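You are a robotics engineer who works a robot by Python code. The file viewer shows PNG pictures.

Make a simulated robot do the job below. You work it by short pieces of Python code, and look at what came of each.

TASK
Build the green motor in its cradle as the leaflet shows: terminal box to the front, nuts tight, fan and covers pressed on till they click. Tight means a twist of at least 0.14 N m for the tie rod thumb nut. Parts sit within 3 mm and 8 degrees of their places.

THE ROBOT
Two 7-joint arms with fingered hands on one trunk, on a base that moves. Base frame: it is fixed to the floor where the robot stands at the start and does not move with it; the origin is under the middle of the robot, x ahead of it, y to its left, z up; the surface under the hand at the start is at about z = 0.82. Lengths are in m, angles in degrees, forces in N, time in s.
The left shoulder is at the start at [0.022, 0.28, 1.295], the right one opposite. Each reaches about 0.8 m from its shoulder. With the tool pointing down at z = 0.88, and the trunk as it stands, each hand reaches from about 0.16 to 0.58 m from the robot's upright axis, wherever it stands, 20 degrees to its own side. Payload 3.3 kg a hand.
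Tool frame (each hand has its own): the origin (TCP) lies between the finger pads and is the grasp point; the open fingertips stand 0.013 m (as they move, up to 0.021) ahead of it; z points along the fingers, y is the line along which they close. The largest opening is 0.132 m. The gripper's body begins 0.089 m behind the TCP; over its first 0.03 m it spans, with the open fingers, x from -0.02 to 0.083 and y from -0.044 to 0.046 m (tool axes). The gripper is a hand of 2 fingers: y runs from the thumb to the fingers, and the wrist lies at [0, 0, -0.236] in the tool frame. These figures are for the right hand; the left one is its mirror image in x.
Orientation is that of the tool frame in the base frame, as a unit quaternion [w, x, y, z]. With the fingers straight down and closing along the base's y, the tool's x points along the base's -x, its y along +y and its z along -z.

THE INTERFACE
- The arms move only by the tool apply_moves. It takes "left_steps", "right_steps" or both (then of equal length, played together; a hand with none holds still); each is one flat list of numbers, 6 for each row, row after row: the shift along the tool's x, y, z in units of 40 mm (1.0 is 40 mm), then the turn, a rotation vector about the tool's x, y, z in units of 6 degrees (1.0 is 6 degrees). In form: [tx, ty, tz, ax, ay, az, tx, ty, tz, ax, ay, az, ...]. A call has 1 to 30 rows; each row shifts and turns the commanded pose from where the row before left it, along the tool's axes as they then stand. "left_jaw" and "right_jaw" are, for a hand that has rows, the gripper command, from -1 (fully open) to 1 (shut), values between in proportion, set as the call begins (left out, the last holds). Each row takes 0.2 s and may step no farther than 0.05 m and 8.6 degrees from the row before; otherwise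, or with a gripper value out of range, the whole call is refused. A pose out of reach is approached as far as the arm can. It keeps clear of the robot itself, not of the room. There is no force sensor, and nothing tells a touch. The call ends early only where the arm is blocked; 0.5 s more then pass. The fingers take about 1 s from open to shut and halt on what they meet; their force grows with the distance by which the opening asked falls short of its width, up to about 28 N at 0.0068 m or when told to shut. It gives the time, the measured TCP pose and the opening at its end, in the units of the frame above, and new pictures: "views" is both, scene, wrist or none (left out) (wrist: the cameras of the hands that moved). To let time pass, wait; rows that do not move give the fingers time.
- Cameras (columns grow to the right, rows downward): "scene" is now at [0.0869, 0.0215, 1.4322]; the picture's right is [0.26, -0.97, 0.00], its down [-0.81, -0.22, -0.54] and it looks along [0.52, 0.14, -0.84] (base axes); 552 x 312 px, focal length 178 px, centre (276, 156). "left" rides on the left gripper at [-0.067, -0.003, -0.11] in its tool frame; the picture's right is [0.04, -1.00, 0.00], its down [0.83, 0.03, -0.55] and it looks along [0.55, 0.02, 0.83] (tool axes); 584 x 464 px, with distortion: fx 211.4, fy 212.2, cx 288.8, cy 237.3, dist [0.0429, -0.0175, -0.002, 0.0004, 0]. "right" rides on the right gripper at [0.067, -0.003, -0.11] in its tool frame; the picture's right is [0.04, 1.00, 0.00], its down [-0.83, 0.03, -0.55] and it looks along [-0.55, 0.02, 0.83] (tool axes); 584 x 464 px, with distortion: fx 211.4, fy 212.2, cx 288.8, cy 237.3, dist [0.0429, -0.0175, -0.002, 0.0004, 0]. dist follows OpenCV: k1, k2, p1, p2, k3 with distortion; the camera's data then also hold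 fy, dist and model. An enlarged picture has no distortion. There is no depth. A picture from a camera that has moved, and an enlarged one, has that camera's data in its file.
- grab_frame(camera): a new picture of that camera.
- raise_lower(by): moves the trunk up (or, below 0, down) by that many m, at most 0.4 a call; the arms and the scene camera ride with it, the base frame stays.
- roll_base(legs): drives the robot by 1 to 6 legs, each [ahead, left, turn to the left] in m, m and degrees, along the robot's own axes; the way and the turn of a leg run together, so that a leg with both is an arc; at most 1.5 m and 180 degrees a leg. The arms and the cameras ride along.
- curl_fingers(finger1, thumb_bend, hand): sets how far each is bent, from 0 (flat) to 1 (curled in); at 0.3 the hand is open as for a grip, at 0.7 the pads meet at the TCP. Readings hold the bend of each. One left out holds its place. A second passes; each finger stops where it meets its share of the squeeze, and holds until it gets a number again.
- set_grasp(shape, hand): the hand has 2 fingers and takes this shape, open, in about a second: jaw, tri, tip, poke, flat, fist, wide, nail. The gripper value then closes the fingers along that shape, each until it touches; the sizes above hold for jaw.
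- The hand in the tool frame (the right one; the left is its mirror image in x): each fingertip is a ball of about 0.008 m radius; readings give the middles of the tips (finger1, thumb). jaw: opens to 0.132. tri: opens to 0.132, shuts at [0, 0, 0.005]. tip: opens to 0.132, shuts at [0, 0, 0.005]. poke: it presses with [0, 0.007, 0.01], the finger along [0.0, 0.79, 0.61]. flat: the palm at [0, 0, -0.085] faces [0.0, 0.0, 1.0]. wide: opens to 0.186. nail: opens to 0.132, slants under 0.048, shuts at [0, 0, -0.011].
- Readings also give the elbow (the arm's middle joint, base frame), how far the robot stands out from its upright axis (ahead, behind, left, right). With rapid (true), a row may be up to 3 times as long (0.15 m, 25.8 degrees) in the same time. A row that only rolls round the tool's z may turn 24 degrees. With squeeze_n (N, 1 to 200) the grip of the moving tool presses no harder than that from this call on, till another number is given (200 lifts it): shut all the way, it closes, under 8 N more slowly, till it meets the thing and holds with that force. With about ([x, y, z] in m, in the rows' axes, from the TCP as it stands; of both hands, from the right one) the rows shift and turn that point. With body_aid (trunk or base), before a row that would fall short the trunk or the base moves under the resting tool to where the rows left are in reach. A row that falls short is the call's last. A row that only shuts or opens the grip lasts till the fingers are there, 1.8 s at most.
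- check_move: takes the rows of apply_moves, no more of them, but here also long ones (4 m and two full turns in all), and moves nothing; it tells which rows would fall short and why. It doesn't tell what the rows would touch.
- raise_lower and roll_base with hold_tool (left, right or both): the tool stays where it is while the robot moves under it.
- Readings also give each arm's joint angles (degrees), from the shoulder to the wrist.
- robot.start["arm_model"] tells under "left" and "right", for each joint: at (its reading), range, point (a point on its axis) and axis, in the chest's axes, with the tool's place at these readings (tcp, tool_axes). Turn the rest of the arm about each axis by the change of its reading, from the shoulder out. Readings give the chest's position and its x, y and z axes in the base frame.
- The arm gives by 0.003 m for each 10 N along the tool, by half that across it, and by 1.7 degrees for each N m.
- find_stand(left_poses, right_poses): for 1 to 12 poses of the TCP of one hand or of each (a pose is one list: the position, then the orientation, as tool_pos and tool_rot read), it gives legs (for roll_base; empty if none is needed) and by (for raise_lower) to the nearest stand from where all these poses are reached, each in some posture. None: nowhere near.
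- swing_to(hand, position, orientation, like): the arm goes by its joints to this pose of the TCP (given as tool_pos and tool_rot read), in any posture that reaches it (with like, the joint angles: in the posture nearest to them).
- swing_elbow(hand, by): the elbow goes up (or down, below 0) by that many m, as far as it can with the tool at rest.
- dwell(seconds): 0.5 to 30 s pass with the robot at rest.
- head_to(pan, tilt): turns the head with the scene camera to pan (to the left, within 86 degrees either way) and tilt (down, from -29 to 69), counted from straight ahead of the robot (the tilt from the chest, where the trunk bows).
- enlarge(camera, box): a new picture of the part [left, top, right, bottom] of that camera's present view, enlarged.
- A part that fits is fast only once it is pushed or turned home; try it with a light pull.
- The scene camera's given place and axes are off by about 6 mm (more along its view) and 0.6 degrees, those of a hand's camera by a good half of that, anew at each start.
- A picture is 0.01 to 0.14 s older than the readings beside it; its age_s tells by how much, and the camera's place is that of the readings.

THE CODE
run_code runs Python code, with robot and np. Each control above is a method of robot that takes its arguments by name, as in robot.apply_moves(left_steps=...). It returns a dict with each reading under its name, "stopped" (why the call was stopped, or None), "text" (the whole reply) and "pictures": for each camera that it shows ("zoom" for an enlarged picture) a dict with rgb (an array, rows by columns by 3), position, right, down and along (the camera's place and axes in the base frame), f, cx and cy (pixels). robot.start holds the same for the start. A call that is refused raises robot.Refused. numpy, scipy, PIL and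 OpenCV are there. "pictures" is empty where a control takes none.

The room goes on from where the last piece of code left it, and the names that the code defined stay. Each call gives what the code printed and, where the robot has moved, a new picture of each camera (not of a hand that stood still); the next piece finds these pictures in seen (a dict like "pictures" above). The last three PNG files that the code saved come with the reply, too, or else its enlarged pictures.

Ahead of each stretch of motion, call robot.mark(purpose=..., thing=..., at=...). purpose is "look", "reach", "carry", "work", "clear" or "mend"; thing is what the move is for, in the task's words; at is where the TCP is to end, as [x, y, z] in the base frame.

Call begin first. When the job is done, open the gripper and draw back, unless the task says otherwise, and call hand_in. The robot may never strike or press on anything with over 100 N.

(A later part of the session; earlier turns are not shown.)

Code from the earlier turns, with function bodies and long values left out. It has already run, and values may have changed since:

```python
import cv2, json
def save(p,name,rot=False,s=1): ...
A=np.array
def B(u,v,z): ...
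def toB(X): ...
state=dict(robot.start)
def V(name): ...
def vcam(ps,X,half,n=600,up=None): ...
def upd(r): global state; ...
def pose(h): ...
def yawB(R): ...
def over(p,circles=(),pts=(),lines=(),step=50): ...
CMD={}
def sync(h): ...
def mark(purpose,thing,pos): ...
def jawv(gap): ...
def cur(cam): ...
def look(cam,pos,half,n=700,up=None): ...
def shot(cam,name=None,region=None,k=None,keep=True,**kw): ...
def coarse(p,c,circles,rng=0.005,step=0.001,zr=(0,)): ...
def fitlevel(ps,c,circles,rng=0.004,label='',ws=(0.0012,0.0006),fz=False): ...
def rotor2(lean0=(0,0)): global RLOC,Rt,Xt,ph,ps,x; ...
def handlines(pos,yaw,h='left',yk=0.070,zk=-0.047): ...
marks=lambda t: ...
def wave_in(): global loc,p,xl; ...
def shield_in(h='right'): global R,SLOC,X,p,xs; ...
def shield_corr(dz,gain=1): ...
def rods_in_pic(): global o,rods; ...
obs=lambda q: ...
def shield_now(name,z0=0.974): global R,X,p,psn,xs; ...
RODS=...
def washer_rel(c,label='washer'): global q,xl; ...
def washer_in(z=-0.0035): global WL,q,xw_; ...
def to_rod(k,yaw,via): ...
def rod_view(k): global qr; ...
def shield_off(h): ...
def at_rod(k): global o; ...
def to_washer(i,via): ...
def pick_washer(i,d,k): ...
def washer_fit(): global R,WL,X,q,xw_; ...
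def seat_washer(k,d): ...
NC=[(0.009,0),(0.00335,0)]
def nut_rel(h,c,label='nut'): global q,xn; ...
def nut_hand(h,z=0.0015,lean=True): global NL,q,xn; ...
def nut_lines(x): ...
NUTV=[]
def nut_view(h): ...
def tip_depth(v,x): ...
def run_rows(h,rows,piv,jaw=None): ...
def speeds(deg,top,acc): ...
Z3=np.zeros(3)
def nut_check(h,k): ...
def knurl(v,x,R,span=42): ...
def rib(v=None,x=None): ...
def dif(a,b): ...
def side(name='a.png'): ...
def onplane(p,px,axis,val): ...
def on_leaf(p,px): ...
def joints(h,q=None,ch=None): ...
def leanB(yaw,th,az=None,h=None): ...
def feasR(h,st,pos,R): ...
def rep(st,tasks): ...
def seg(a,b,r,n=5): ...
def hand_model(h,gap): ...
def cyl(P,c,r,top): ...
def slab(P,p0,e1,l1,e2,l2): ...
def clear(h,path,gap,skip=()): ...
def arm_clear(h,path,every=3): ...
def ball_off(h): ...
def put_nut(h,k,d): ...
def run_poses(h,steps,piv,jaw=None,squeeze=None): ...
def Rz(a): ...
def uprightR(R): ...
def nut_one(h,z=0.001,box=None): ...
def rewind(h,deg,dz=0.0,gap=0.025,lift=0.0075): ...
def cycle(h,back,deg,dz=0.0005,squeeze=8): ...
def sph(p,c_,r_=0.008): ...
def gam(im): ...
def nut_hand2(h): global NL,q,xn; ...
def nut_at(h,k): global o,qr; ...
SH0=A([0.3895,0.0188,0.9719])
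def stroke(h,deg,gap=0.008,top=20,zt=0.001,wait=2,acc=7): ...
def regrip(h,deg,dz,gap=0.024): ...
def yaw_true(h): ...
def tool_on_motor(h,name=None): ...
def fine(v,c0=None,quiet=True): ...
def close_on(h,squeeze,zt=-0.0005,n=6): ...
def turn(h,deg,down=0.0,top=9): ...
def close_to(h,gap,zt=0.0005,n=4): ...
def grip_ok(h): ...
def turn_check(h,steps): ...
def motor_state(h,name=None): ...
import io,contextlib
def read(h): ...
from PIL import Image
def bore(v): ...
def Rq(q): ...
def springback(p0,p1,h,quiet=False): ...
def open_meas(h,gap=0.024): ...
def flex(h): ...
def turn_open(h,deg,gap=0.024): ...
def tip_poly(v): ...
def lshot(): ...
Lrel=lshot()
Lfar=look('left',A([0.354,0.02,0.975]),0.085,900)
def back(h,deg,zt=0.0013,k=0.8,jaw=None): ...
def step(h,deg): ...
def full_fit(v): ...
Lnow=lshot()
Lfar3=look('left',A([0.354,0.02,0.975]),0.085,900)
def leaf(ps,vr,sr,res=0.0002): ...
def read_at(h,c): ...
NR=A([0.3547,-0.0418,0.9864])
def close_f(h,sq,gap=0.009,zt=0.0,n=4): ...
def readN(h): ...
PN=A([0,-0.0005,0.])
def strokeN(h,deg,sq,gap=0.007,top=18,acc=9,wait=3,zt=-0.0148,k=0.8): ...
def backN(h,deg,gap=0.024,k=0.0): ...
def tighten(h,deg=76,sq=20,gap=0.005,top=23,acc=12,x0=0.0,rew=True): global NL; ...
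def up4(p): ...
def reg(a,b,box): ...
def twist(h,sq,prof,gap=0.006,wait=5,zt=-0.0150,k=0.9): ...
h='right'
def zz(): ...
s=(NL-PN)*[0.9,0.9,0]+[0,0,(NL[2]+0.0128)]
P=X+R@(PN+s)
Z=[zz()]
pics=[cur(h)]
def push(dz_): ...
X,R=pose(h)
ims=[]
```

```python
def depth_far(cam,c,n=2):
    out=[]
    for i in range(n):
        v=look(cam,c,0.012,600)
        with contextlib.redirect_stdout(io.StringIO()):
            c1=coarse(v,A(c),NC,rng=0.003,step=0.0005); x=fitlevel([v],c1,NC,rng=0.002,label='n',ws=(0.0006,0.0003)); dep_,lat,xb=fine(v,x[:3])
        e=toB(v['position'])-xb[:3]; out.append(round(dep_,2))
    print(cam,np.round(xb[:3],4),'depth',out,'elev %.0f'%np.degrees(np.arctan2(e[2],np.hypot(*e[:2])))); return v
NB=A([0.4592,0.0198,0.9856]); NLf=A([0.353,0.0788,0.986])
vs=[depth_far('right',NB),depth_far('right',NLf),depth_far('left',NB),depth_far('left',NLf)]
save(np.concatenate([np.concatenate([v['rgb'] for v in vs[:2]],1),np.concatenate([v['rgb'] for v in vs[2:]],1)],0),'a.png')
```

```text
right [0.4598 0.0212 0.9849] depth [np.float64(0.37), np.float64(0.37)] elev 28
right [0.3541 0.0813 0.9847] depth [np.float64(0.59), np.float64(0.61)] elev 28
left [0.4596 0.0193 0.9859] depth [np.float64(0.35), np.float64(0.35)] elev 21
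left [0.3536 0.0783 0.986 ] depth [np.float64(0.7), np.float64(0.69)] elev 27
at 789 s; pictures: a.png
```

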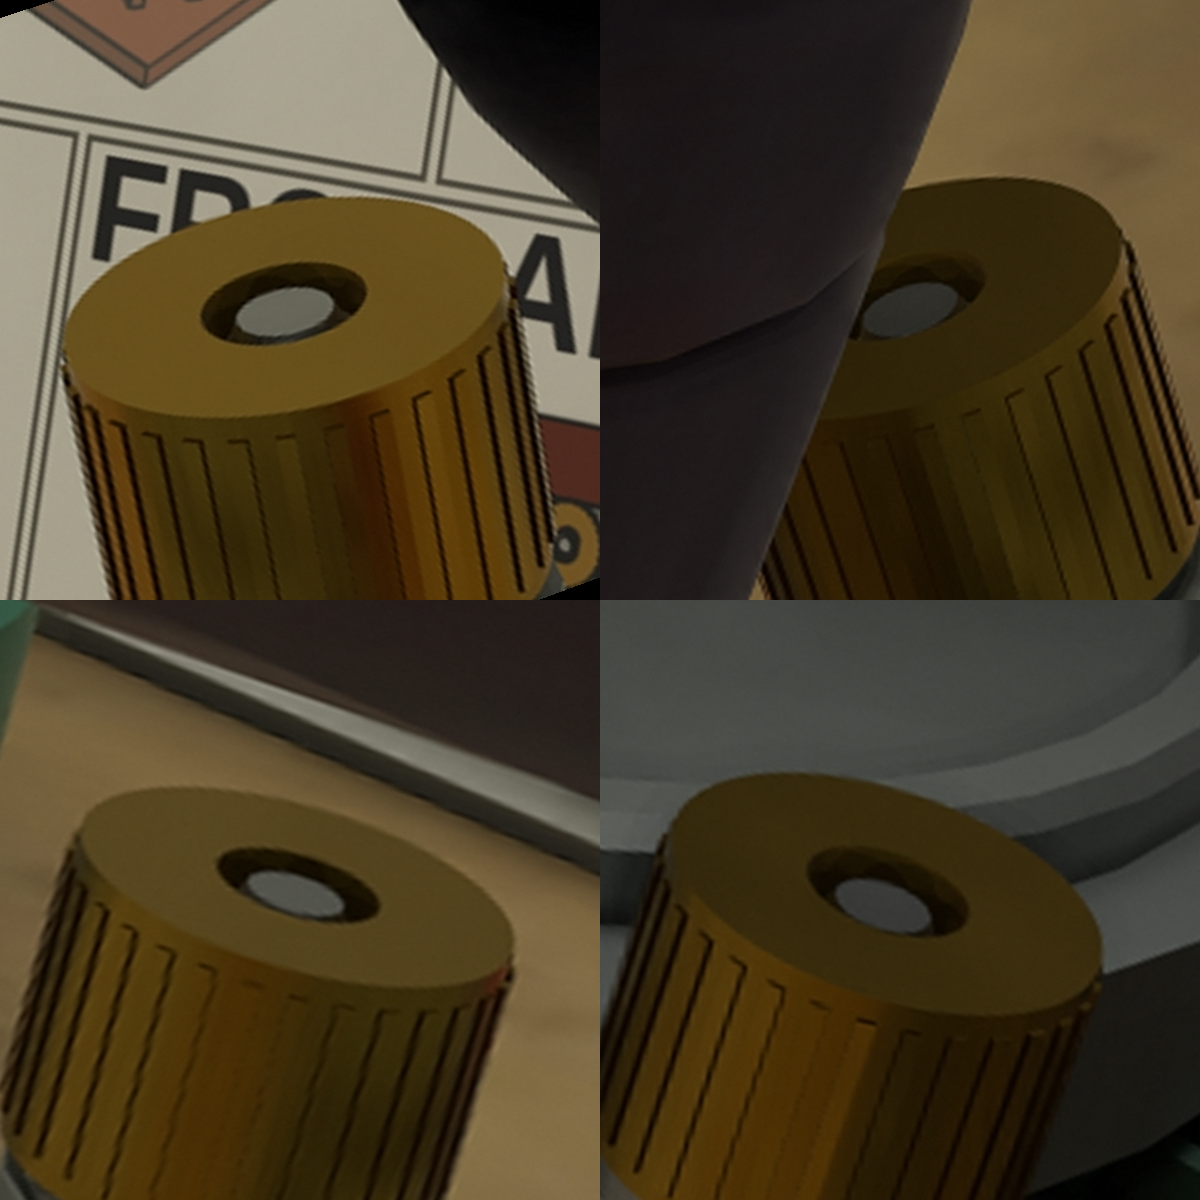

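```python
def regs(a,b,box,up=4,rng=8):
    l,t,r,b_=box; f=lambda x:cv2.resize(cv2.cvtColor(x,cv2.COLOR_RGB2GRAY).astype(np.float32),None,fx=up,fy=up,interpolation=cv2.INTER_CUBIC)
    m=cv2.matchTemplate(f(b[t-rng:b_+rng,l-rng:r+rng]),f(a[t:b_,l:r]),cv2.TM_CCOEFF_NORMED); y,x=np.unravel_index(m.argmax(),m.shape); return (x/up-rng,y/up-rng,round(float(m.max()),3))
Lnow2=lshot(); Lfar4=look('left',A([0.354,0.02,0.975]),0.085,900)
for nm,box in [('nutB top',(260,205,385,290)),('lug B',(230,440,380,530)),('rim near B',(400,440,560,580)),('red cap',(575,360,591,392))]:
    print(nm,[tuple(float(x) for x in regs(Lrel['rgb'],o_['rgb'],box)) for o_ in (Lnow,Lnow2)])
for nm,box in [('fins',(60,640,300,860)),('fins top',(100,590,300,680)),('box',(540,640,660,860)),('nut L',(365,500,490,600)),('lug L',(335,650,440,720)),('rim front',(480,400,565,540)),('ring B side',(10,300,120,430)),('shaft step',(255,360,320,400)),('nut R',(450,325,535,370)),('red cap',(90,250,200,280))]:
    print(nm,[tuple(float(x) for x in regs(Lfar['rgb'],o_['rgb'],box)) for o_ in (Lfar3,Lfar4)])
print([np.round(toB(o_['position']),4) for o_ in (Lrel,Lnow,Lnow2)])
v=look('right',NB-[0,0,0.004],0.014,600)
with contextlib.redirect_stdout(io.StringIO()):
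    c1=coarse(v,NB,NC,rng=0.003,step=0.0005); x=fitlevel([v],c1,NC,rng=0.002,label='n',ws=(0.0006,0.0003))
rib(v,x)
```

```text
nutB top [(3.25, 0.5, 0.952), (-8.0, -6.5, 0.777)]
lug B [(2.75, 2.75, 0.95), (-8.0, -8.0, 0.748)]
rim near B [(2.5, 3.0, 0.987), (-8.0, -8.0, 0.774)]
red cap [(2.25, 2.5, 0.944), (-8.0, -8.0, 0.51)]
fins [(2.0, -4.0, 0.982), (-8.0, -7.25, 0.977)]
fins top [(0.75, 1.75, 0.992), (-8.0, -2.25, 0.974)]
box [(-7.0, 0.25, 0.983), (-8.0, -1.5, 0.946)]
nut L [(-1.0, 1.5, 0.983), (-7.5, -1.75, 0.961)]
lug L [(-0.75, 1.25, 0.983), (-8.0, -1.0, 0.98)]
rim front [(2.0, 1.5, 0.994), (-7.0, -2.25, 0.873)]
ring B side [(1.25, 2.0, 0.987), (-8.0, -2.25, 0.947)]
shaft step [(0.25, 0.5, 0.947), (-8.0, -3.75, 0.81)]
nut R [(2.5, 1.75, 0.983), (-5.75, -1.0, 0.951)]
red cap [(1.5, 1.25, 0.979), (-6.25, -3.25, 0.963)]
[array([0.349 , 0.3172, 1.1095]), array([0.3492, 0.3171, 1.1096]), array([0.3498, 0.3172, 1.1094])]
ribs: in tool 6.4  on bench 10.3 (mod 12)  l/r 5.9 6.8
at 789 s; pictures: 3371_zoom.png, 3373_zoom.png, 3375_zoom.png
```

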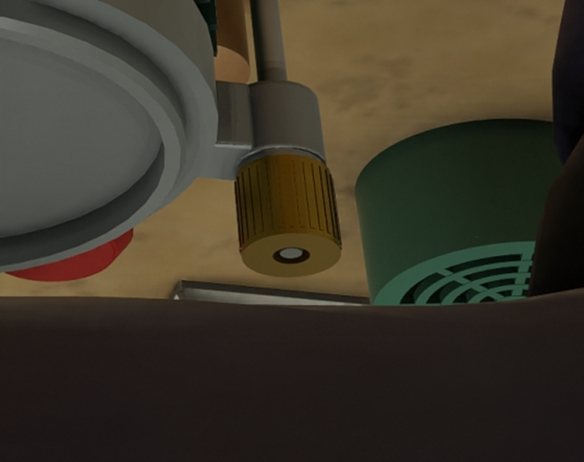

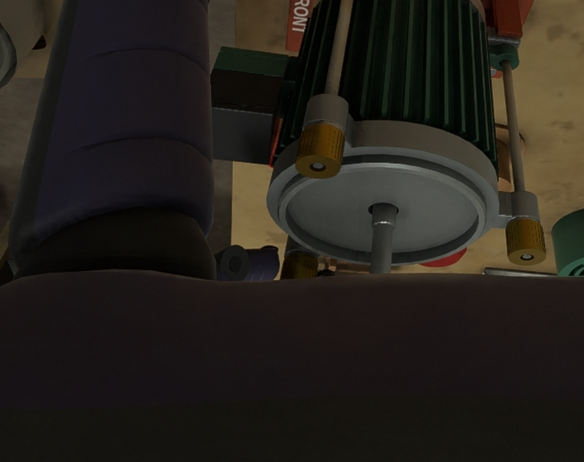

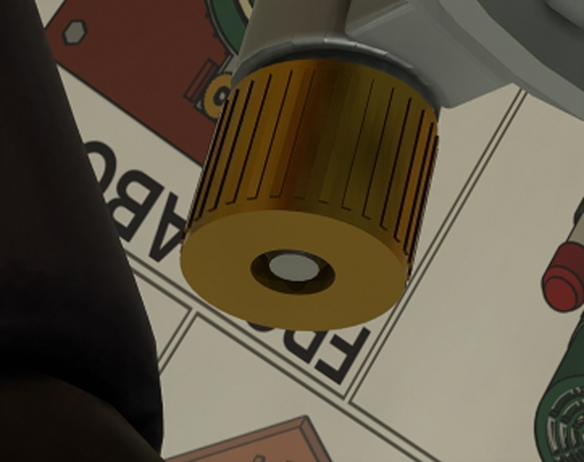

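```python
mark('work','thumb nut',toB(CMD[h][0])); readN(h)
s=(NL-PN)*[0.9,0.9,0]+[0,0,(NL[2]+0.0143)]
X,R=CMD[h]; P=X+R@(PN+s)
run_poses(h,[(P,R)]*5,PN,jaw=jawv(0.0115),squeeze=200); Z=[zz()]; print(state['right_fingertips'],state['right_finger_gap']); readN(h); TT=[state['t']]
dz_=0.004
upd(robot.apply_moves(right_steps=[0,0,-dz_/0.08,0,0,0]*2,views='none')); CMD[h]=(CMD[h][0]+A([0,0,dz_]),CMD[h][1]); Z.append(zz()); TT.append(state['t']); print(state['right_fingertips'])
upd(robot.dwell(seconds=0.7)); Z.append(zz()); TT.append(state['t']); print(state['right_fingertips']); readN(h)
run_rows(h,[(Z3,0)],PN,jaw=jawv(0.024)); Z.append(zz()); readN(h); print(TT)
for nm,box in [('nut',(250,222,300,262)),('boss',(235,105,315,150)),('bolt',(432,25,475,65)),('Ltip',(150,170,205,280)),('Lknuckle',(12,165,85,215)),('Rtip',(345,172,420,280)),('Rknuckle',(470,178,560,230))]:
    print(nm,[tuple(float(x) for x in regs(Z[0]['rgb'],z_['rgb'],box,rng=min(box[0],box[1],24))) for z_ in Z[1:]])
save(np.concatenate([np.concatenate([z_['rgb'] for z_ in Z[:2]],1),np.concatenate([z_['rgb'] for z_ in Z[-2:]],1)],0),'a.png')
```

```text
in tool [ -0.6  -1.2 -12.7] depth 0.458  sink -3.1  below top 1.3  ribs tool 8.2 bench 3.5  read 24.4
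right err mm [-0.9  -1.18  2.41] deg [-0.08  0.22  0.31]
right B [ 0.3543 -0.042   0.974 ] yaw 55.31 lean [-0.22 -0.08] gap 0.0132 q [ 110.   -2. -113.  125.  -59.    3.   80.] tips [-0.0001  0.0119 -0.0131 -0.0001 -0.0137 -0.013 ] t 790.8
[[-0.0001, 0.0119, -0.0131], [-0.0001, -0.0137, -0.013]] 0.0132
   in tool [ -1.9  -0.5 -11.9] depth 0.434  sink 4.2  below top -1.1  ribs tool 7.5 bench 3.5  read 13.2
[[0.001, 0.0134, -0.0109], [-0.0003, -0.0153, -0.0127]]
[[0.001, 0.0134, -0.0109], [-0.0003, -0.0153, -0.0127]]
   in tool [-0.3 -0.6 -9. ] depth 0.425  sink 2.7  below top -2.8  ribs tool 7.6 bench 3.4  read 12.7
right err mm [-2.13  0.8   0.71] deg [0.07 0.15 0.15]
right B [ 0.3531 -0.04    0.9763] yaw 55.15 lean [-0.15  0.07] gap 0.023 q [ 110.   -2. -113.  125.  -60.    3.   81.] tips [ 0.0001  0.0187 -0.0105 -0.0002 -0.0199 -0.0116] t 794.9
   in tool [ -0.2  -1.  -10.3] depth 0.457  sink -2.3  below top -0.8  ribs tool 8.3 bench 3.5  read 23.0
[790.8, 792.5, 793.2]
nut [(1.5, -21.0, 0.991), (0.25, -20.75, 0.991), (-3.0, -16.5, 0.991)]
boss [(2.0, -17.5, 0.903), (1.0, -17.25, 0.901), (-1.5, -14.5, 0.934)]
bolt [(0.5, -9.5, 0.991), (-0.5, -9.25, 0.991), (-1.0, -8.0, 0.992)]
Ltip [(-4.25, -3.0, 0.98), (-4.75, -4.0, 0.98), (-24.0, -9.0, 0.693)]
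Lknuckle [(-5.5, -1.25, 0.949), (-6.0, -1.5, 0.95), (-10.5, 12.0, 0.172)]
Rtip [(6.0, -5.25, 0.98), (4.5, -5.75, 0.98), (24.0, -7.75, 0.835)]
Rknuckle [(7.75, -0.75, 0.973), (6.0, -1.0, 0.978), (-14.0, 8.25, 0.216)]
at 795 s; pictures: scene, a.png
```

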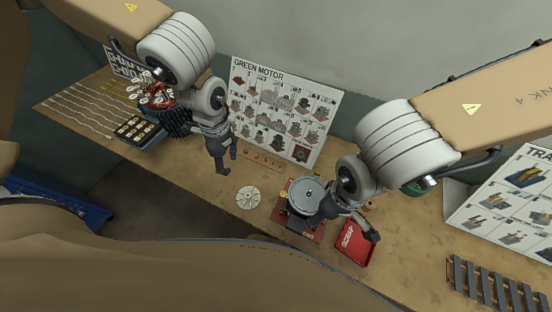

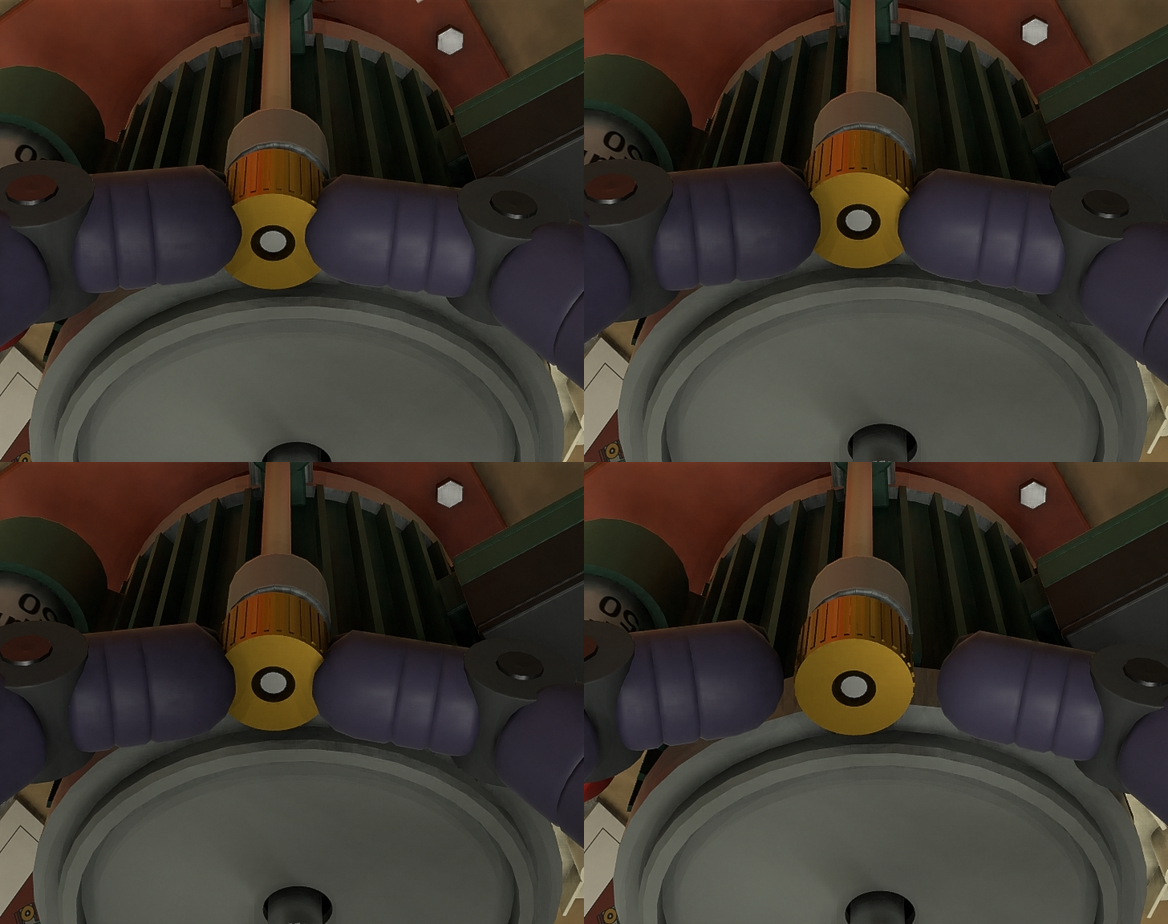

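```python
def place(h,deg,zt=-0.0149,k=0.9):
    """open: roll back by deg while centring on the nut"""
    s=(NL-PN)*[k,k,0]+[0,0,NL[2]-zt]
    rows=[(s*0.6,-min(6,deg/2)),(s*0.4,-min(8,deg/2))]; rest=deg-min(6,deg/2)-min(8,deg/2)
    if rest>0: rows+=[(Z3,-a_) for a_ in speeds(rest,20,12)]
    X,R=CMD[h]; P=X+R@PN; steps=[]; R0=R
    for s_,a_ in rows: P=P+R0@s_; R=R@Rz(a_); steps.append((P,R))
    run_poses(h,steps,PN); readN(h)
def flick(h,rolls=(24,24),gap=0.0045,zt=-0.0149,k=0.8,wait=2):
    s=(NL-PN)*[k,k,0]+[0,0,np.clip(NL[2]-zt,-0.002,0.002)*k]
    X,R=CMD[h]; P=X+R@(PN+s); steps=[(P,R)]*wait
    for a_ in rolls: steps.append((P,steps[-1][1]@Rz(a_)))
    run_poses(h,steps,PN,jaw=jawv(gap),squeeze=200); t=A(state[h+'_fingertips']); pa=cur(h)
    print('   sink %.1f tips z %.1f'%(17-(t[0,1]-t[1,1])*500,t[:,2].mean()*1e3))
    run_rows(h,[(Z3,0)],PN,jaw=jawv(0.0235)); pb=cur(h); springback(pa,pb,h); readN(h); return pa,pb
mark('work','thumb nut',NR+[0,0,-0.015])
place('right',29)
pa,pb=flick('right',(23.5,23.5))
save(np.concatenate([np.array(Image.fromarray(p_['rgb'][195:305,205:370]).resize((825,550),Image.BICUBIC)) for p_ in (pa,pb)],1),'a.png')
```

```text
right err mm [-0.66 -1.16  1.63] deg [-0.22  0.12  0.34]
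right B [ 0.3549 -0.0424  0.9726] yaw 84.34 lean [-0.12 -0.22] gap 0.023 q [ 111.   -3. -115.  125.  -57.    3.   52.] tips [ 0.      0.0204 -0.011  -0.0002 -0.0207 -0.0116] t 796.1
   in tool [ -0.8  -0.  -14.4] depth 0.456  sink -3.5  below top 3.1  ribs tool 2.5 bench 3.7  read 23.0
right err mm [ 2.63  1.54 -1.78] deg [0.09 0.72 1.59]
right B [ 0.3581 -0.0387  0.9688] yaw 38.59 lean [-0.72  0.08] gap 0.0016 q [ 108.   -2. -114.  124.  -60.    2.   96.] tips [ 0.      0.0012 -0.0161 -0.0003 -0.0062 -0.0149] t 797.8
   sink 13.3 tips z -15.5
right err mm [-2.23 -0.37  0.72] deg [0.18 0.27 0.46]
right B [ 0.3532 -0.0406  0.9713] yaw 37.46 lean [-0.27  0.18] gap 0.0232 q [ 108.   -2. -113.  125.  -60.    2.   98.] tips [ 0.0002  0.0206 -0.0116 -0.0004 -0.0198 -0.0117] t 798.8
spring-back: shift mm [-4.3  -3.49  3.07] turn deg [ 0.198 -0.58  -1.049] n 157 res 0.20 -> twist 0.617 N m
   in tool [  5.2  -0.2 -15.8] depth 0.189  sink -3.2  below top 4.2  ribs tool 6.4 bench 9.2  read 23.2
at 799 s; pictures: scene, right, a.png
```

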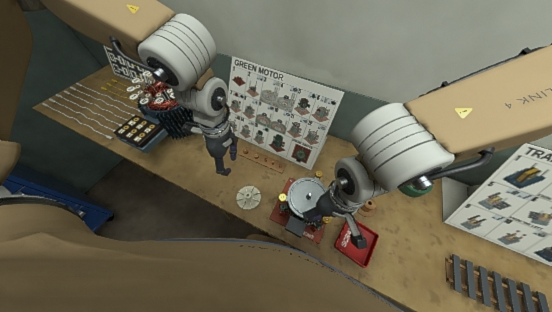

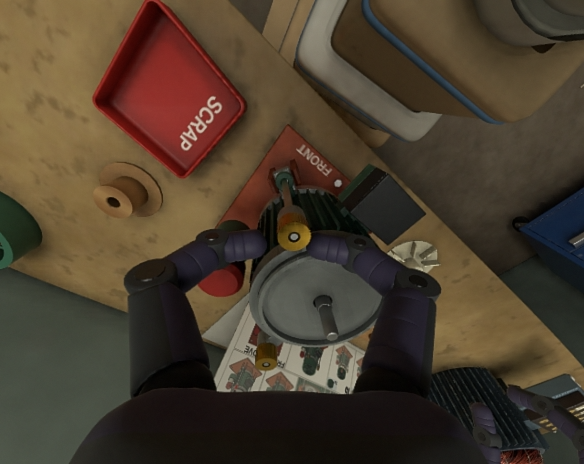

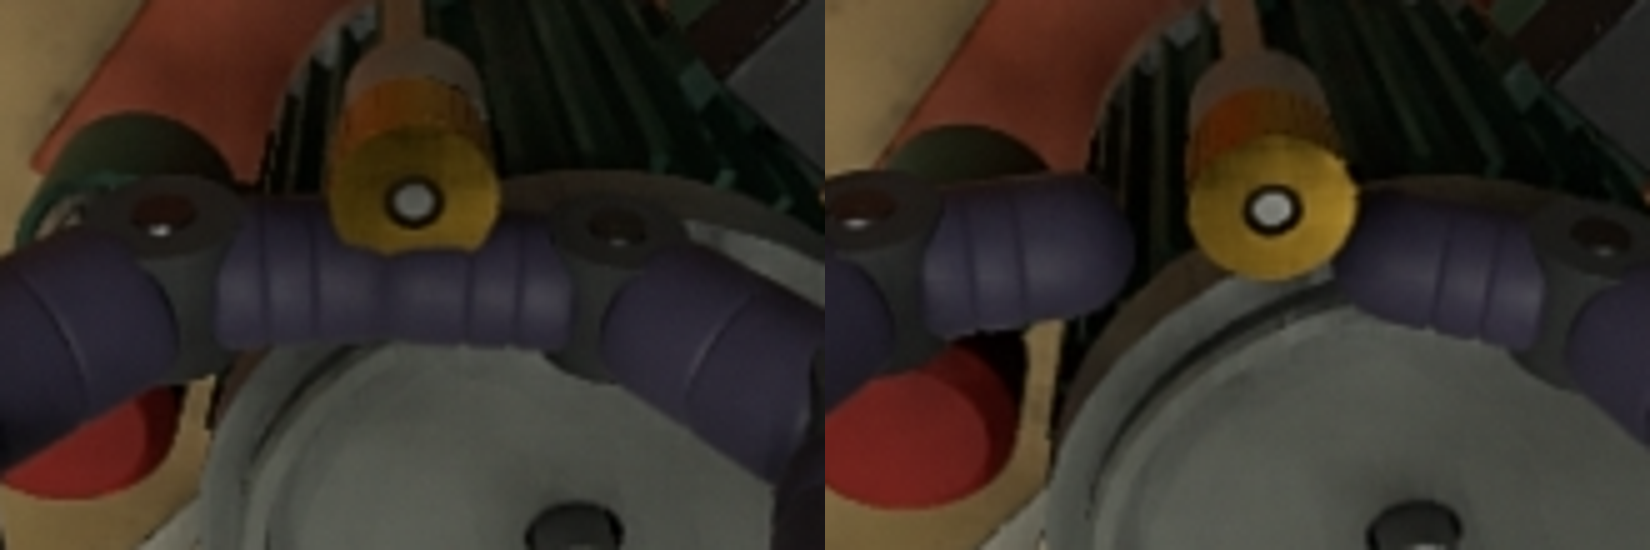

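```python
n1=shot('left'); vs=V(n1)
p_=vcam(vs,B(*(SH0-[0,0,0.05])),0.12,1000); save(over(p_,[np.r_[SH0,0.056],np.r_[RODS['L'],0.009],np.r_[RODS['B'],0.009]]),'a.png')
n2=shot('right'); vs2=V(n2)
p2_=vcam(vs2,B(*(SH0-[0.02,0.03,0.06])),0.12,1000); save(over(p2_,[np.r_[SH0,0.056],np.r_[RODS['R'],0.009],np.r_[RODS['B'],0.009]]),'b.png')
sc=look('scene',SH0-[0,0,0.06],0.13,900); save(over(sc,[np.r_[SH0,0.056]]),'c.png')
```

```text
locate l61 feat 1564 pts 662 nz(B mm) [0.26 0.39 0.28] [-0.    0.11  0.01] sd [0.18 0.14 0.16 0.02 0.04 0.02]
locate r62 feat 310 pts 175 nz(B mm) [ 0.31 -0.39  0.66] [ 0.05 -0.07 -0.03] sd [0.11 0.16 0.13 0.02 0.02 0.01]
at 800 s; pictures: a.png, b.png, c.png
```

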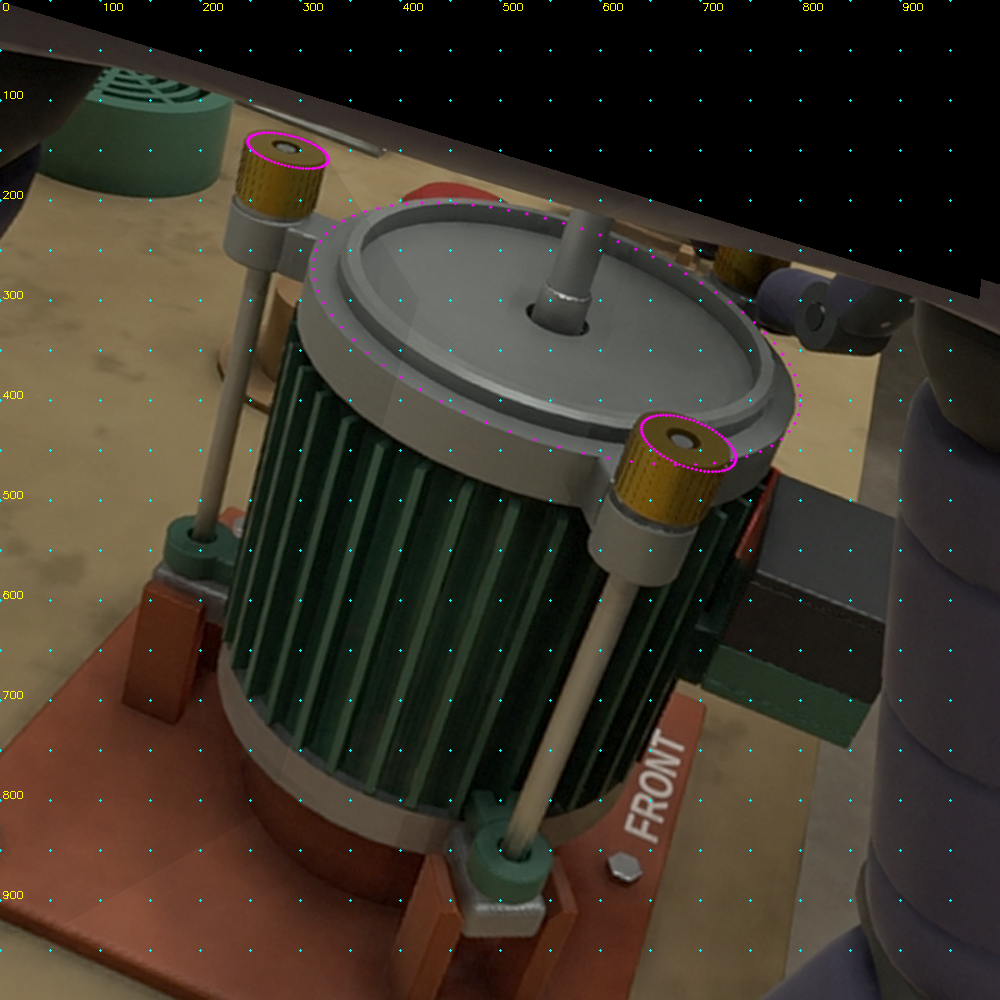

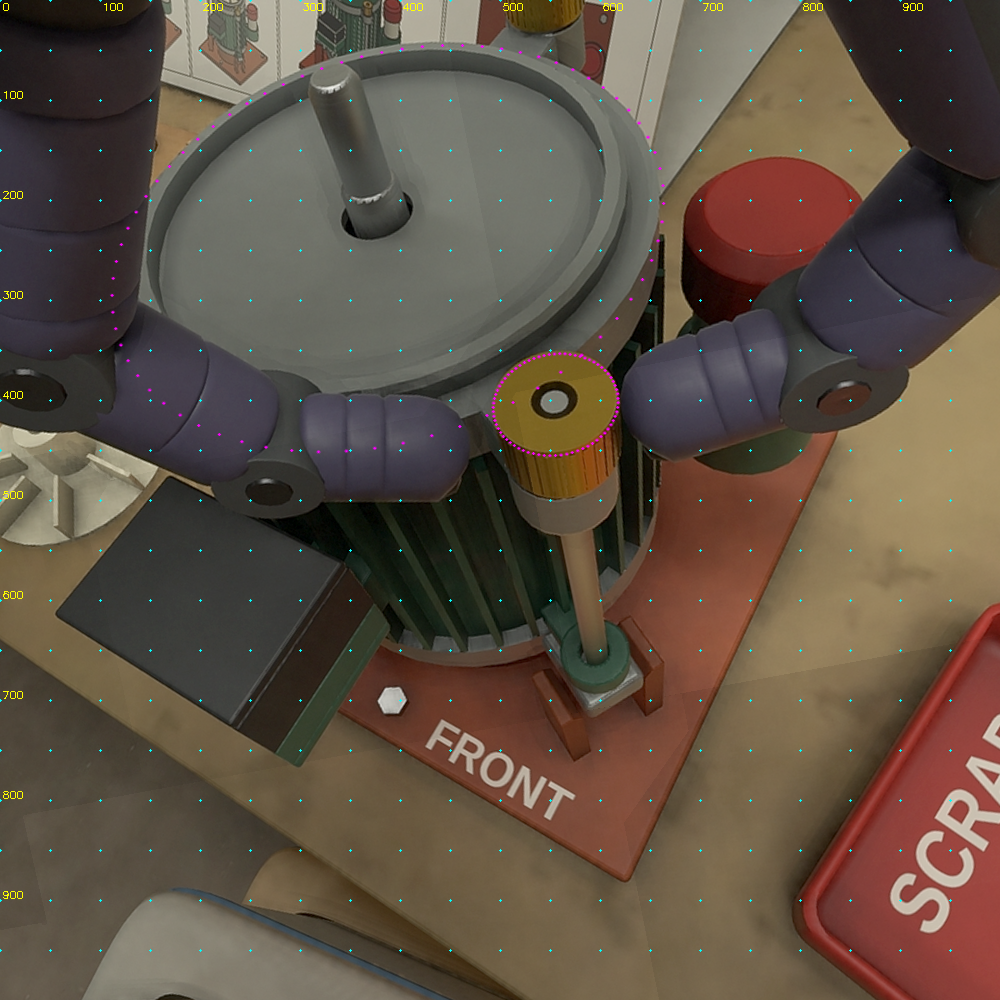

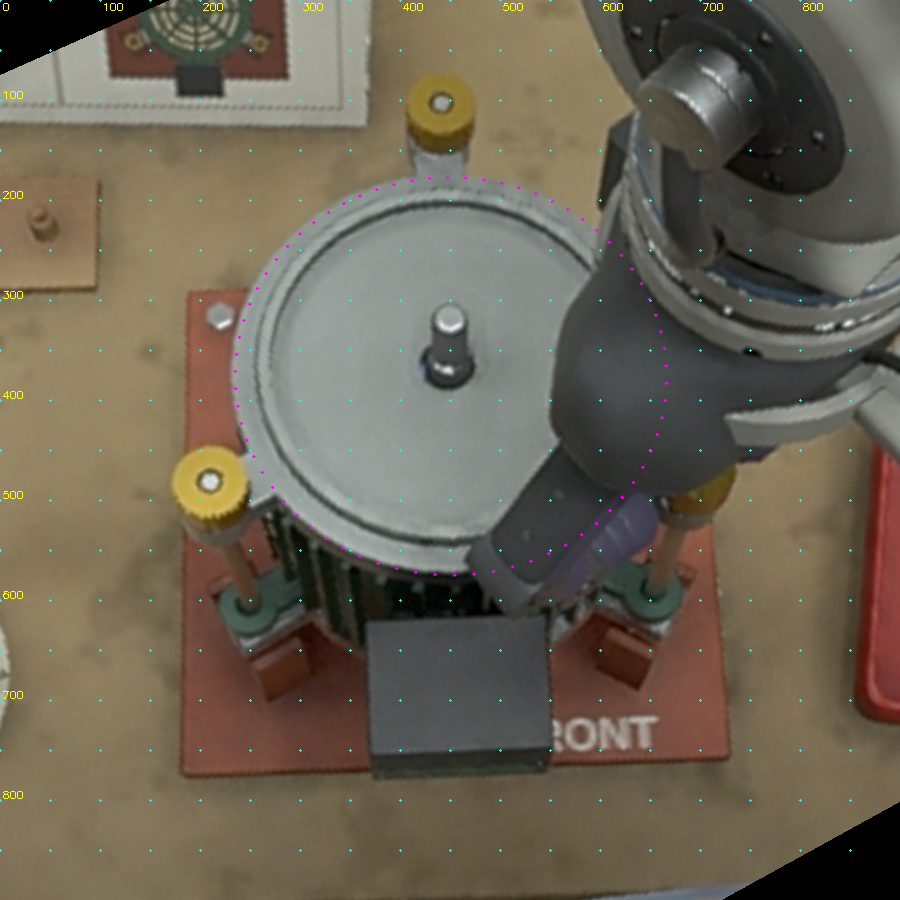

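```python
for i in range(2): readN('right')
save(NUTV[-1],'a.png')
vs=[depth_far('left',NB,1),depth_far('left',NLf,1)]
```

```text
in tool [  0.8  -1.7 -15.6] depth 0.441  sink -3.2  below top 3.9  ribs tool 7.7 bench 8.8  read 23.2
   in tool [  0.8  -1.7 -15.6] depth 0.440  sink -3.2  below top 3.9  ribs tool 7.7 bench 8.8  read 23.2
left [0.4602 0.0186 0.9858] depth [np.float64(0.35)] elev 21
left [0.3537 0.0773 0.986 ] depth [np.float64(0.68)] elev 27
at 800 s; pictures: a.png
```

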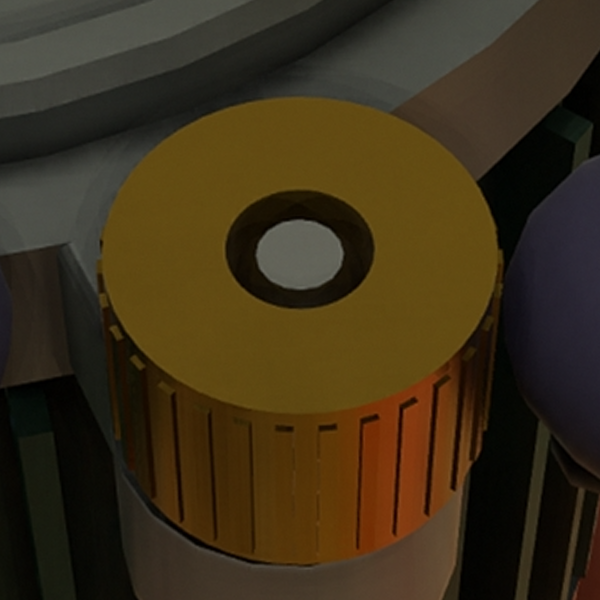

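```python
ims=[]
for i in (-4,-3,-1):
    v=NUTV[i]; d_,lat,xb=full_fit(v); print(i,round(d_,3),round(lat,3)); ims.append(v['rgb'])
save(np.concatenate(ims,1),'a.png')
```

```text
-4 0.456 0.008
-3 0.189 0.078
-1 0.44 0.006
at 800 s; pictures: a.png
```

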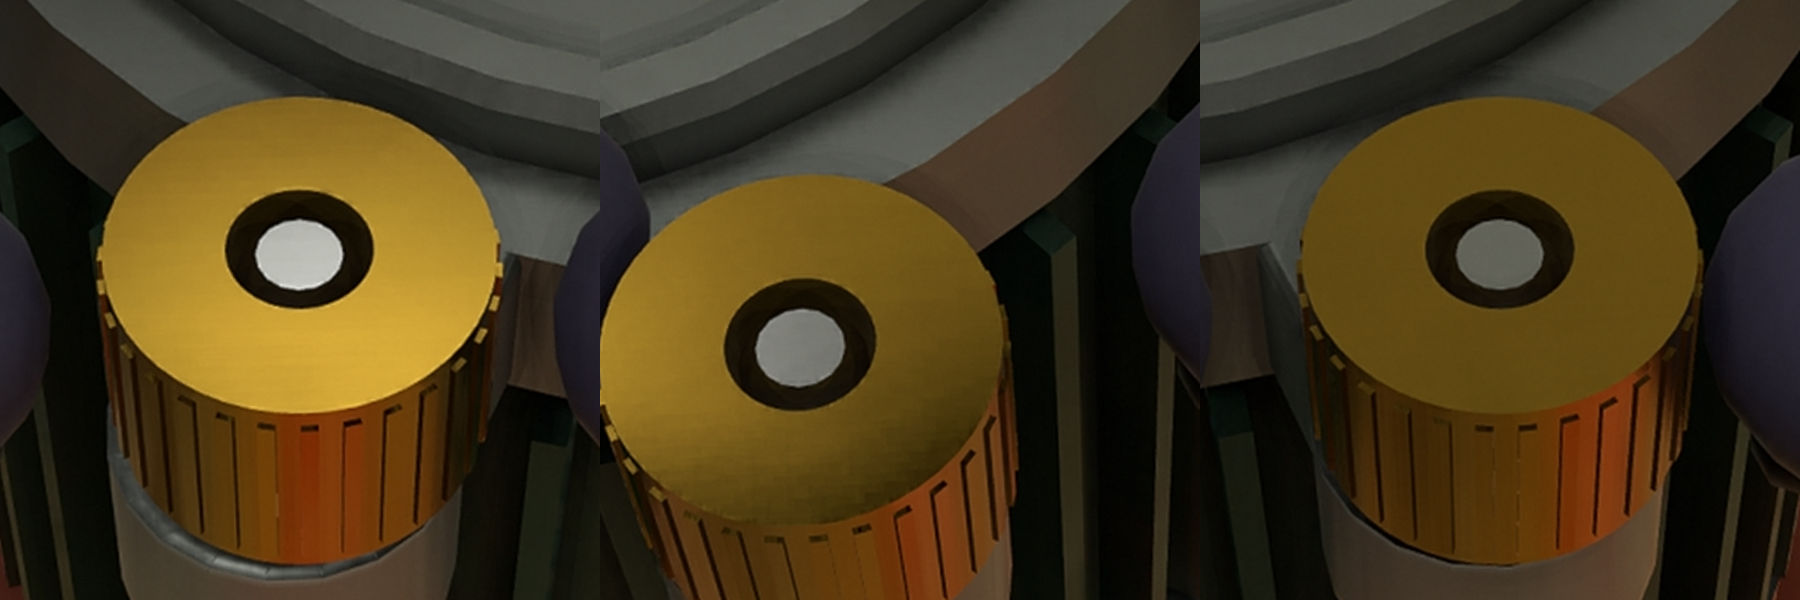

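```python
def flick2(h,rolls,gap=0.006,zt=-0.0148,k=0.8,wait=3,rapid=True):
    s=(NL-PN)*[k,k,0]+[0,0,np.clip(NL[2]-zt,-0.002,0.002)*k]
    rows=[(s,0)]+[(Z3,0)]*(wait-1)+[(Z3,a_) for a_ in rolls]
    flat=[]; X,R=CMD[h]; P=X+R@PN
    for s_,a_ in rows: flat+=[float(b) for b in np.r_[A(s_,float)/0.04,0,0,a_/6]]; P=P+R@A(s_,float); R=R@Rz(a_)
    r=upd(robot.apply_moves(about=[float(a) for a in PN],views='none',rapid=rapid,squeeze_n=200,**{h+'_steps':flat,h+'_jaw':jawv(gap)})); CMD[h]=(P-R@PN,R)
    if r['stopped']: print(r['text'][:200]); sync(h)
    X,R=pose(h); t=A(state[h+'_fingertips']); pa=cur(h)
    print('   t',state['t'],'err',np.round(toB(X-CMD[h][0])*1e3,1),'yaw err %.2f'%((yawB(R)-yawB(CMD[h][1])+180)%360-180),'sink %.1f tips z %.1f'%(17-(t[0,1]-t[1,1])*500,t[:,2].mean()*1e3))
    run_rows(h,[(Z3,0)],PN,jaw=jawv(0.0235)); pb=cur(h); springback(pa,pb,h); readN(h); 
    save(np.concatenate([np.array(Image.fromarray(p_['rgb'][195:305,205:370]).resize((825,550),Image.BICUBIC)) for p_ in (pa,pb)],1),'a.png'); return pa,pb
mark('work','thumb nut',NR+[0,0,-0.015])
place('right',59)
try: pa,pb=flick2('right',(35,35))
except robot.Refused as e:
    print('refused',e); pa,pb=flick2('right',(20,25,25))
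```

```text
right err mm [-0.52 -1.92  0.23] deg [-0.07  0.09  0.13]
right B [ 0.3548 -0.0439  0.9715] yaw 96.13 lean [-0.09 -0.07] gap 0.0223 q [ 112.   -3. -116.  126.  -56.    3.   40.] tips [ 0.0002  0.0206 -0.0116 -0.0004 -0.0198 -0.0117] t 801.9
   in tool [ -0.8  -0.7 -14.5] depth 0.441  sink -3.2  below top 2.9  ribs tool 8.4 bench 8.8  read 22.3
refused row 4 steps farther than a row can; nothing moved
   t 804.2 err [ 3.4  0.7 -0.8] yaw err 0.32 sink 6.3 tips z -12.6
right err mm [ 0.04 -0.73  0.17] deg [-0.13  0.1   0.21]
right B [ 0.3558 -0.0416  0.9712] yaw 26.21 lean [-0.1  -0.13] gap 0.023 q [ 108.   -2. -113.  125.  -61.    2.  109.] tips [-0.0001  0.0195 -0.0109 -0.0007 -0.0208 -0.0102] t 805.2
spring-back: shift mm [-2.88 -1.94  0.92] turn deg [ 0.083  0.157 -0.082] n 182 res 0.15 -> twist 0.048 N m
   in tool [  1.2  -0.1 -15.1] depth 0.389  sink -3.2  below top 4.6  ribs tool 11.0 bench 2.2  read 23.0
at 805 s; pictures: scene, right, a.png
```

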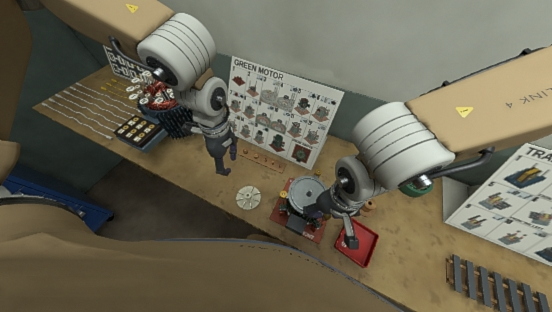

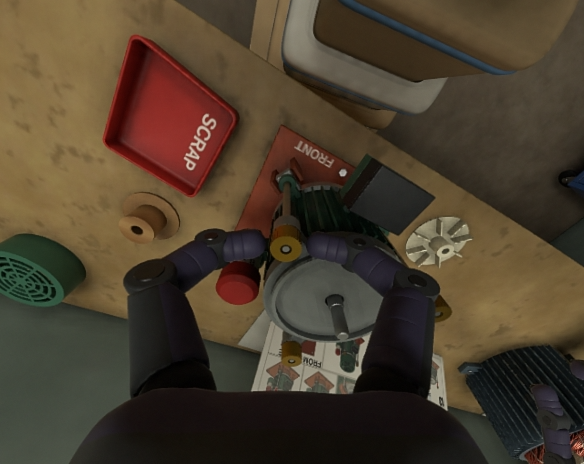

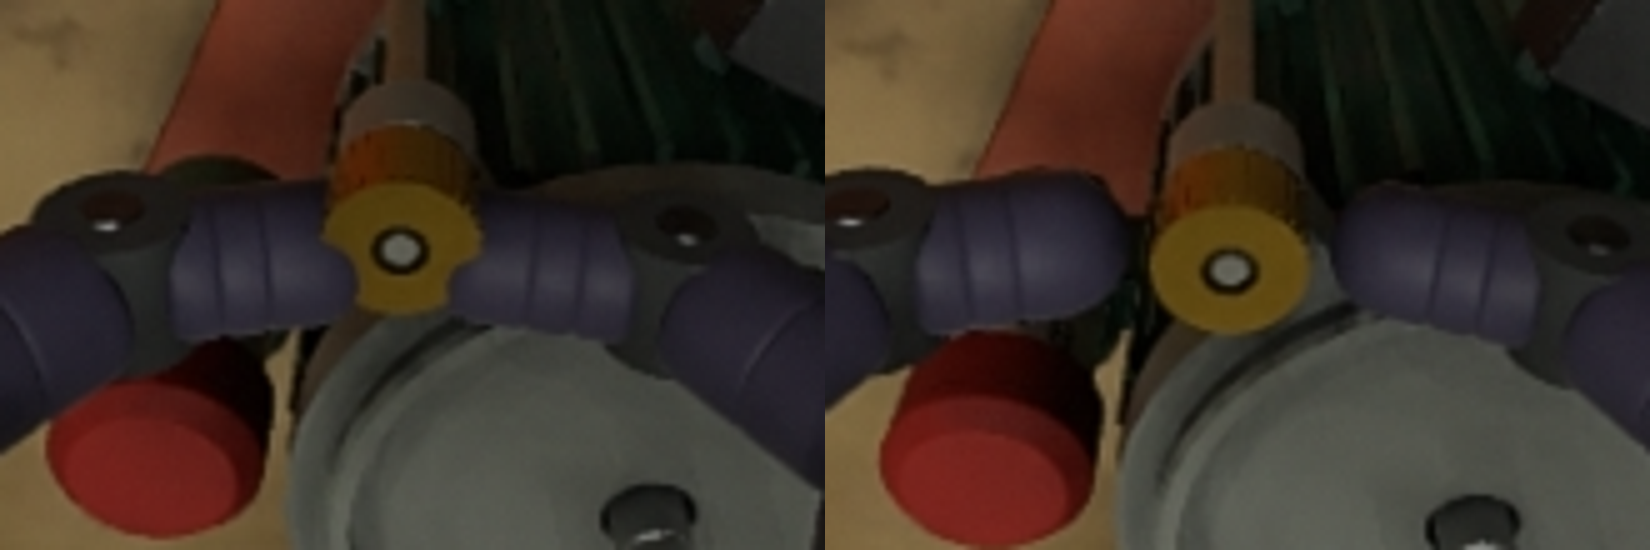

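```python
def flick3(h,rolls=(20,25,25),gap=0.006,zt=-0.0148,k=0.8,wait=3,drift=0.001,x0=0.0):
    global LAST
    d0,r0=LAST
    s=(NL-PN-[x0,0,0])*[k,k,0]+[0,0,np.clip(NL[2]-zt,-0.002,0.002)*k]
    rows=[(s,0)]+[(Z3,0)]*(wait-1)+[(A([drift/len(rolls),0,0]),a_) for a_ in rolls]
    flat=[]; X,R=CMD[h]; P=X+R@PN
    for s_,a_ in rows: flat+=[float(b) for b in np.r_[A(s_,float)/0.04,0,0,a_/6]]; P=P+R@A(s_,float); R=R@Rz(a_)
    r=upd(robot.apply_moves(about=[float(a) for a in PN],views='none',rapid=True,squeeze_n=200,**{h+'_steps':flat,h+'_jaw':jawv(gap)})); CMD[h]=(P-R@PN,R)
    if r['stopped']: print(r['text'][:200]); sync(h)
    X,R=pose(h); t=A(state[h+'_fingertips']); e=R.T@(X-CMD[h][0]); sk=17-(t[0,1]-t[1,1])*500
    print('   t',state['t'],'err in tool',np.round(e*1e3,1),'yaw err %.2f'%((yawB(R)-yawB(CMD[h][1])+180)%360-180),'sink %.1f tips z %.1f'%(sk,t[:,2].mean()*1e3))
    return sk<8 and not r['stopped']
def rdq(h):
    global LAST
    buf=io.StringIO()
    with contextlib.redirect_stdout(buf): readN(h)
    s=buf.getvalue(); print(s,end=''); d_=float(s.split('depth')[1].split()[0]); r_=float(s.split('bench')[1].split()[0])
    if LAST: 
        est=(LAST[0]-d_)*360; a_=(LAST[1]-r_)%12; a_+=12*np.round((est-a_)/12); print('>>> gained %.1f deg (by depth %.1f)'%(a_,est))
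    else: a_=None
    LAST=(d_,r_); return a_
def reopen(h,deg):
    with contextlib.redirect_stdout(io.StringIO()):
        run_rows(h,[(Z3,0),(Z3,-3)]+[(Z3,-a_) for a_ in speeds(deg-3,23,14)],PN,jaw=jawv(0.0235))
LAST=(0.389,2.2)
place('right',70); LAST=None; rdq('right')
for i in range(2):
    ok=flick3('right'); reopen('right',70); g_=rdq('right')
    if not ok or g_<3: break
```

```text
right err mm [ 0.1  -0.35  0.64] deg [-0.25 -0.06  0.45]
right B [ 0.3545 -0.0418  0.9719] yaw 96.45 lean [ 0.06 -0.25] gap 0.0232 q [ 112.   -4. -116.  126.  -56.    3.   40.] tips [-0.0001  0.0195 -0.0109 -0.0007 -0.0208 -0.0102] t 807.0
   in tool [ -0.6  -0.2 -14.8] depth 0.418  sink -3.2  below top 4.2  ribs tool 0.9 bench 2.3  read 23.2
   in tool [ -0.6  -0.2 -14.8] depth 0.417  sink -3.2  below top 4.2  ribs tool 0.9 bench 2.3  read 23.2
   t 809.3 err in tool [4.8 0.3 1.3] yaw err 0.21 sink 10.9 tips z -14.1
   in tool [  1.   -2.3 -14.5] depth 0.407  sink -2.8  below top 3.1  ribs tool 4.9 bench 4.3  read 22.1
>>> gained -2.0 deg (by depth 3.6)
at 812 s; pictures: scene, right, 3439_zoom.png, 3440_zoom.png, 3443_zoom.png
```

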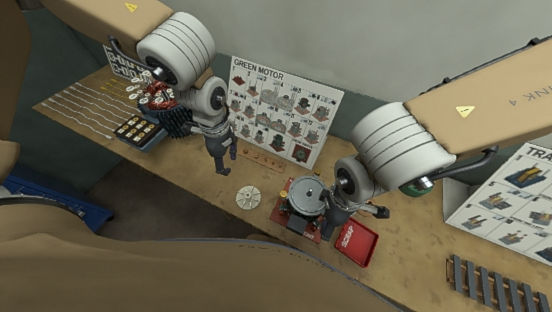

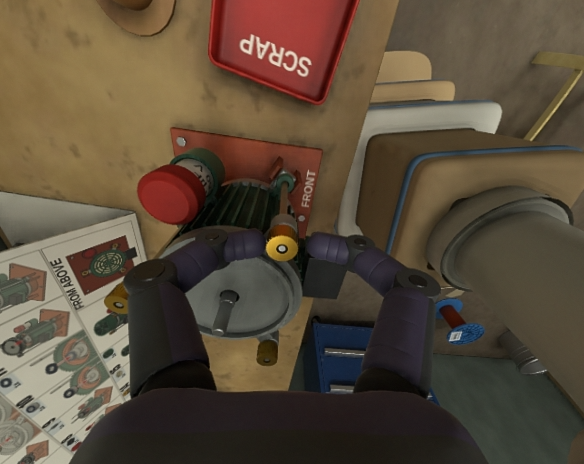

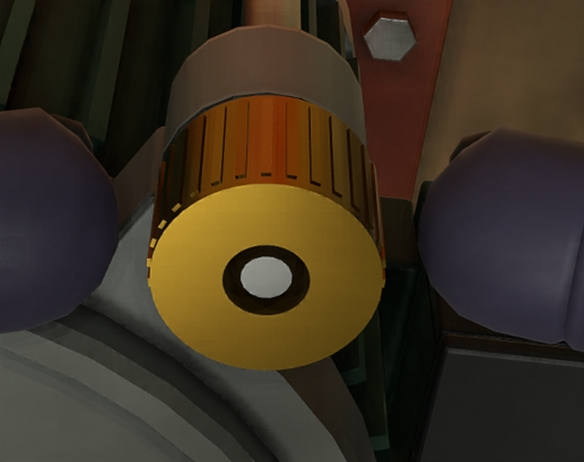

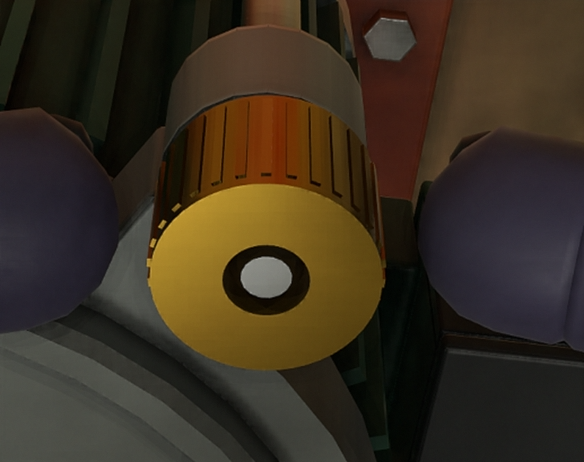

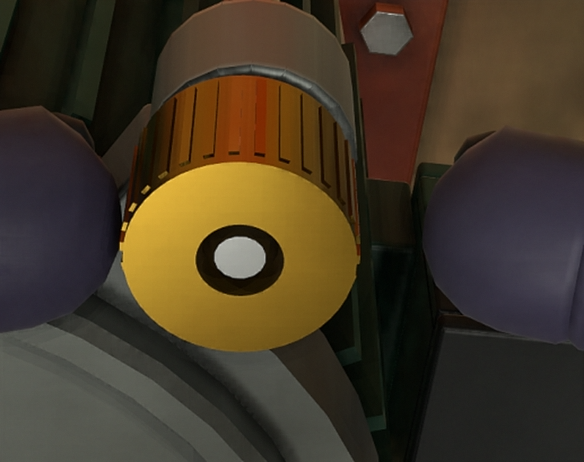

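```python
n=motor_state('left'); rdq('right'); 
vs=V(n); p_=vcam(vs,B(*(SH0-[0,0,0.05])),0.12,1000); save(over(p_,[np.r_[SH0,0.056],np.r_[RODS['L'],0.009],np.r_[RODS['B'],0.009]]),'a.png')
print(toB(pose('right')[0]+pose('right')[1]@NL))
```

```text
locate l63 feat 1501 pts 606 nz(B mm) [-0.2  -0.95  0.55] [0.03 0.04 0.07] sd [0.15 0.13 0.14 0.02 0.03 0.02]
nut L c [0.3541 0.0772 0.9857] lean,yaw [-0.  0.  0.] med 0.06 inl 0.98 n 191
nut B c [0.4606 0.0196 0.9858] lean,yaw [ 0.  0. -0.] med 0.05 inl 0.99 n 176
shield c [0.3896 0.0188 0.9719] lean,yaw [0.11 0.01 0.  ] med 0.04 inl 0.96 n 239
{'L': array([ 1.5, -1.1, -0.3]), 'B': array([ 1.5, -1.2, -0.1])} shield [ 0.1 -0.  -0. ]
   in tool [  1.   -2.3 -14.5] depth 0.408  sink -2.8  below top 3.1  ribs tool 4.9 bench 4.3  read 22.1
>>> gained 0.0 deg (by depth -0.4)
[ 0.3556 -0.0419  0.9861]
at 812 s; pictures: a.png
```

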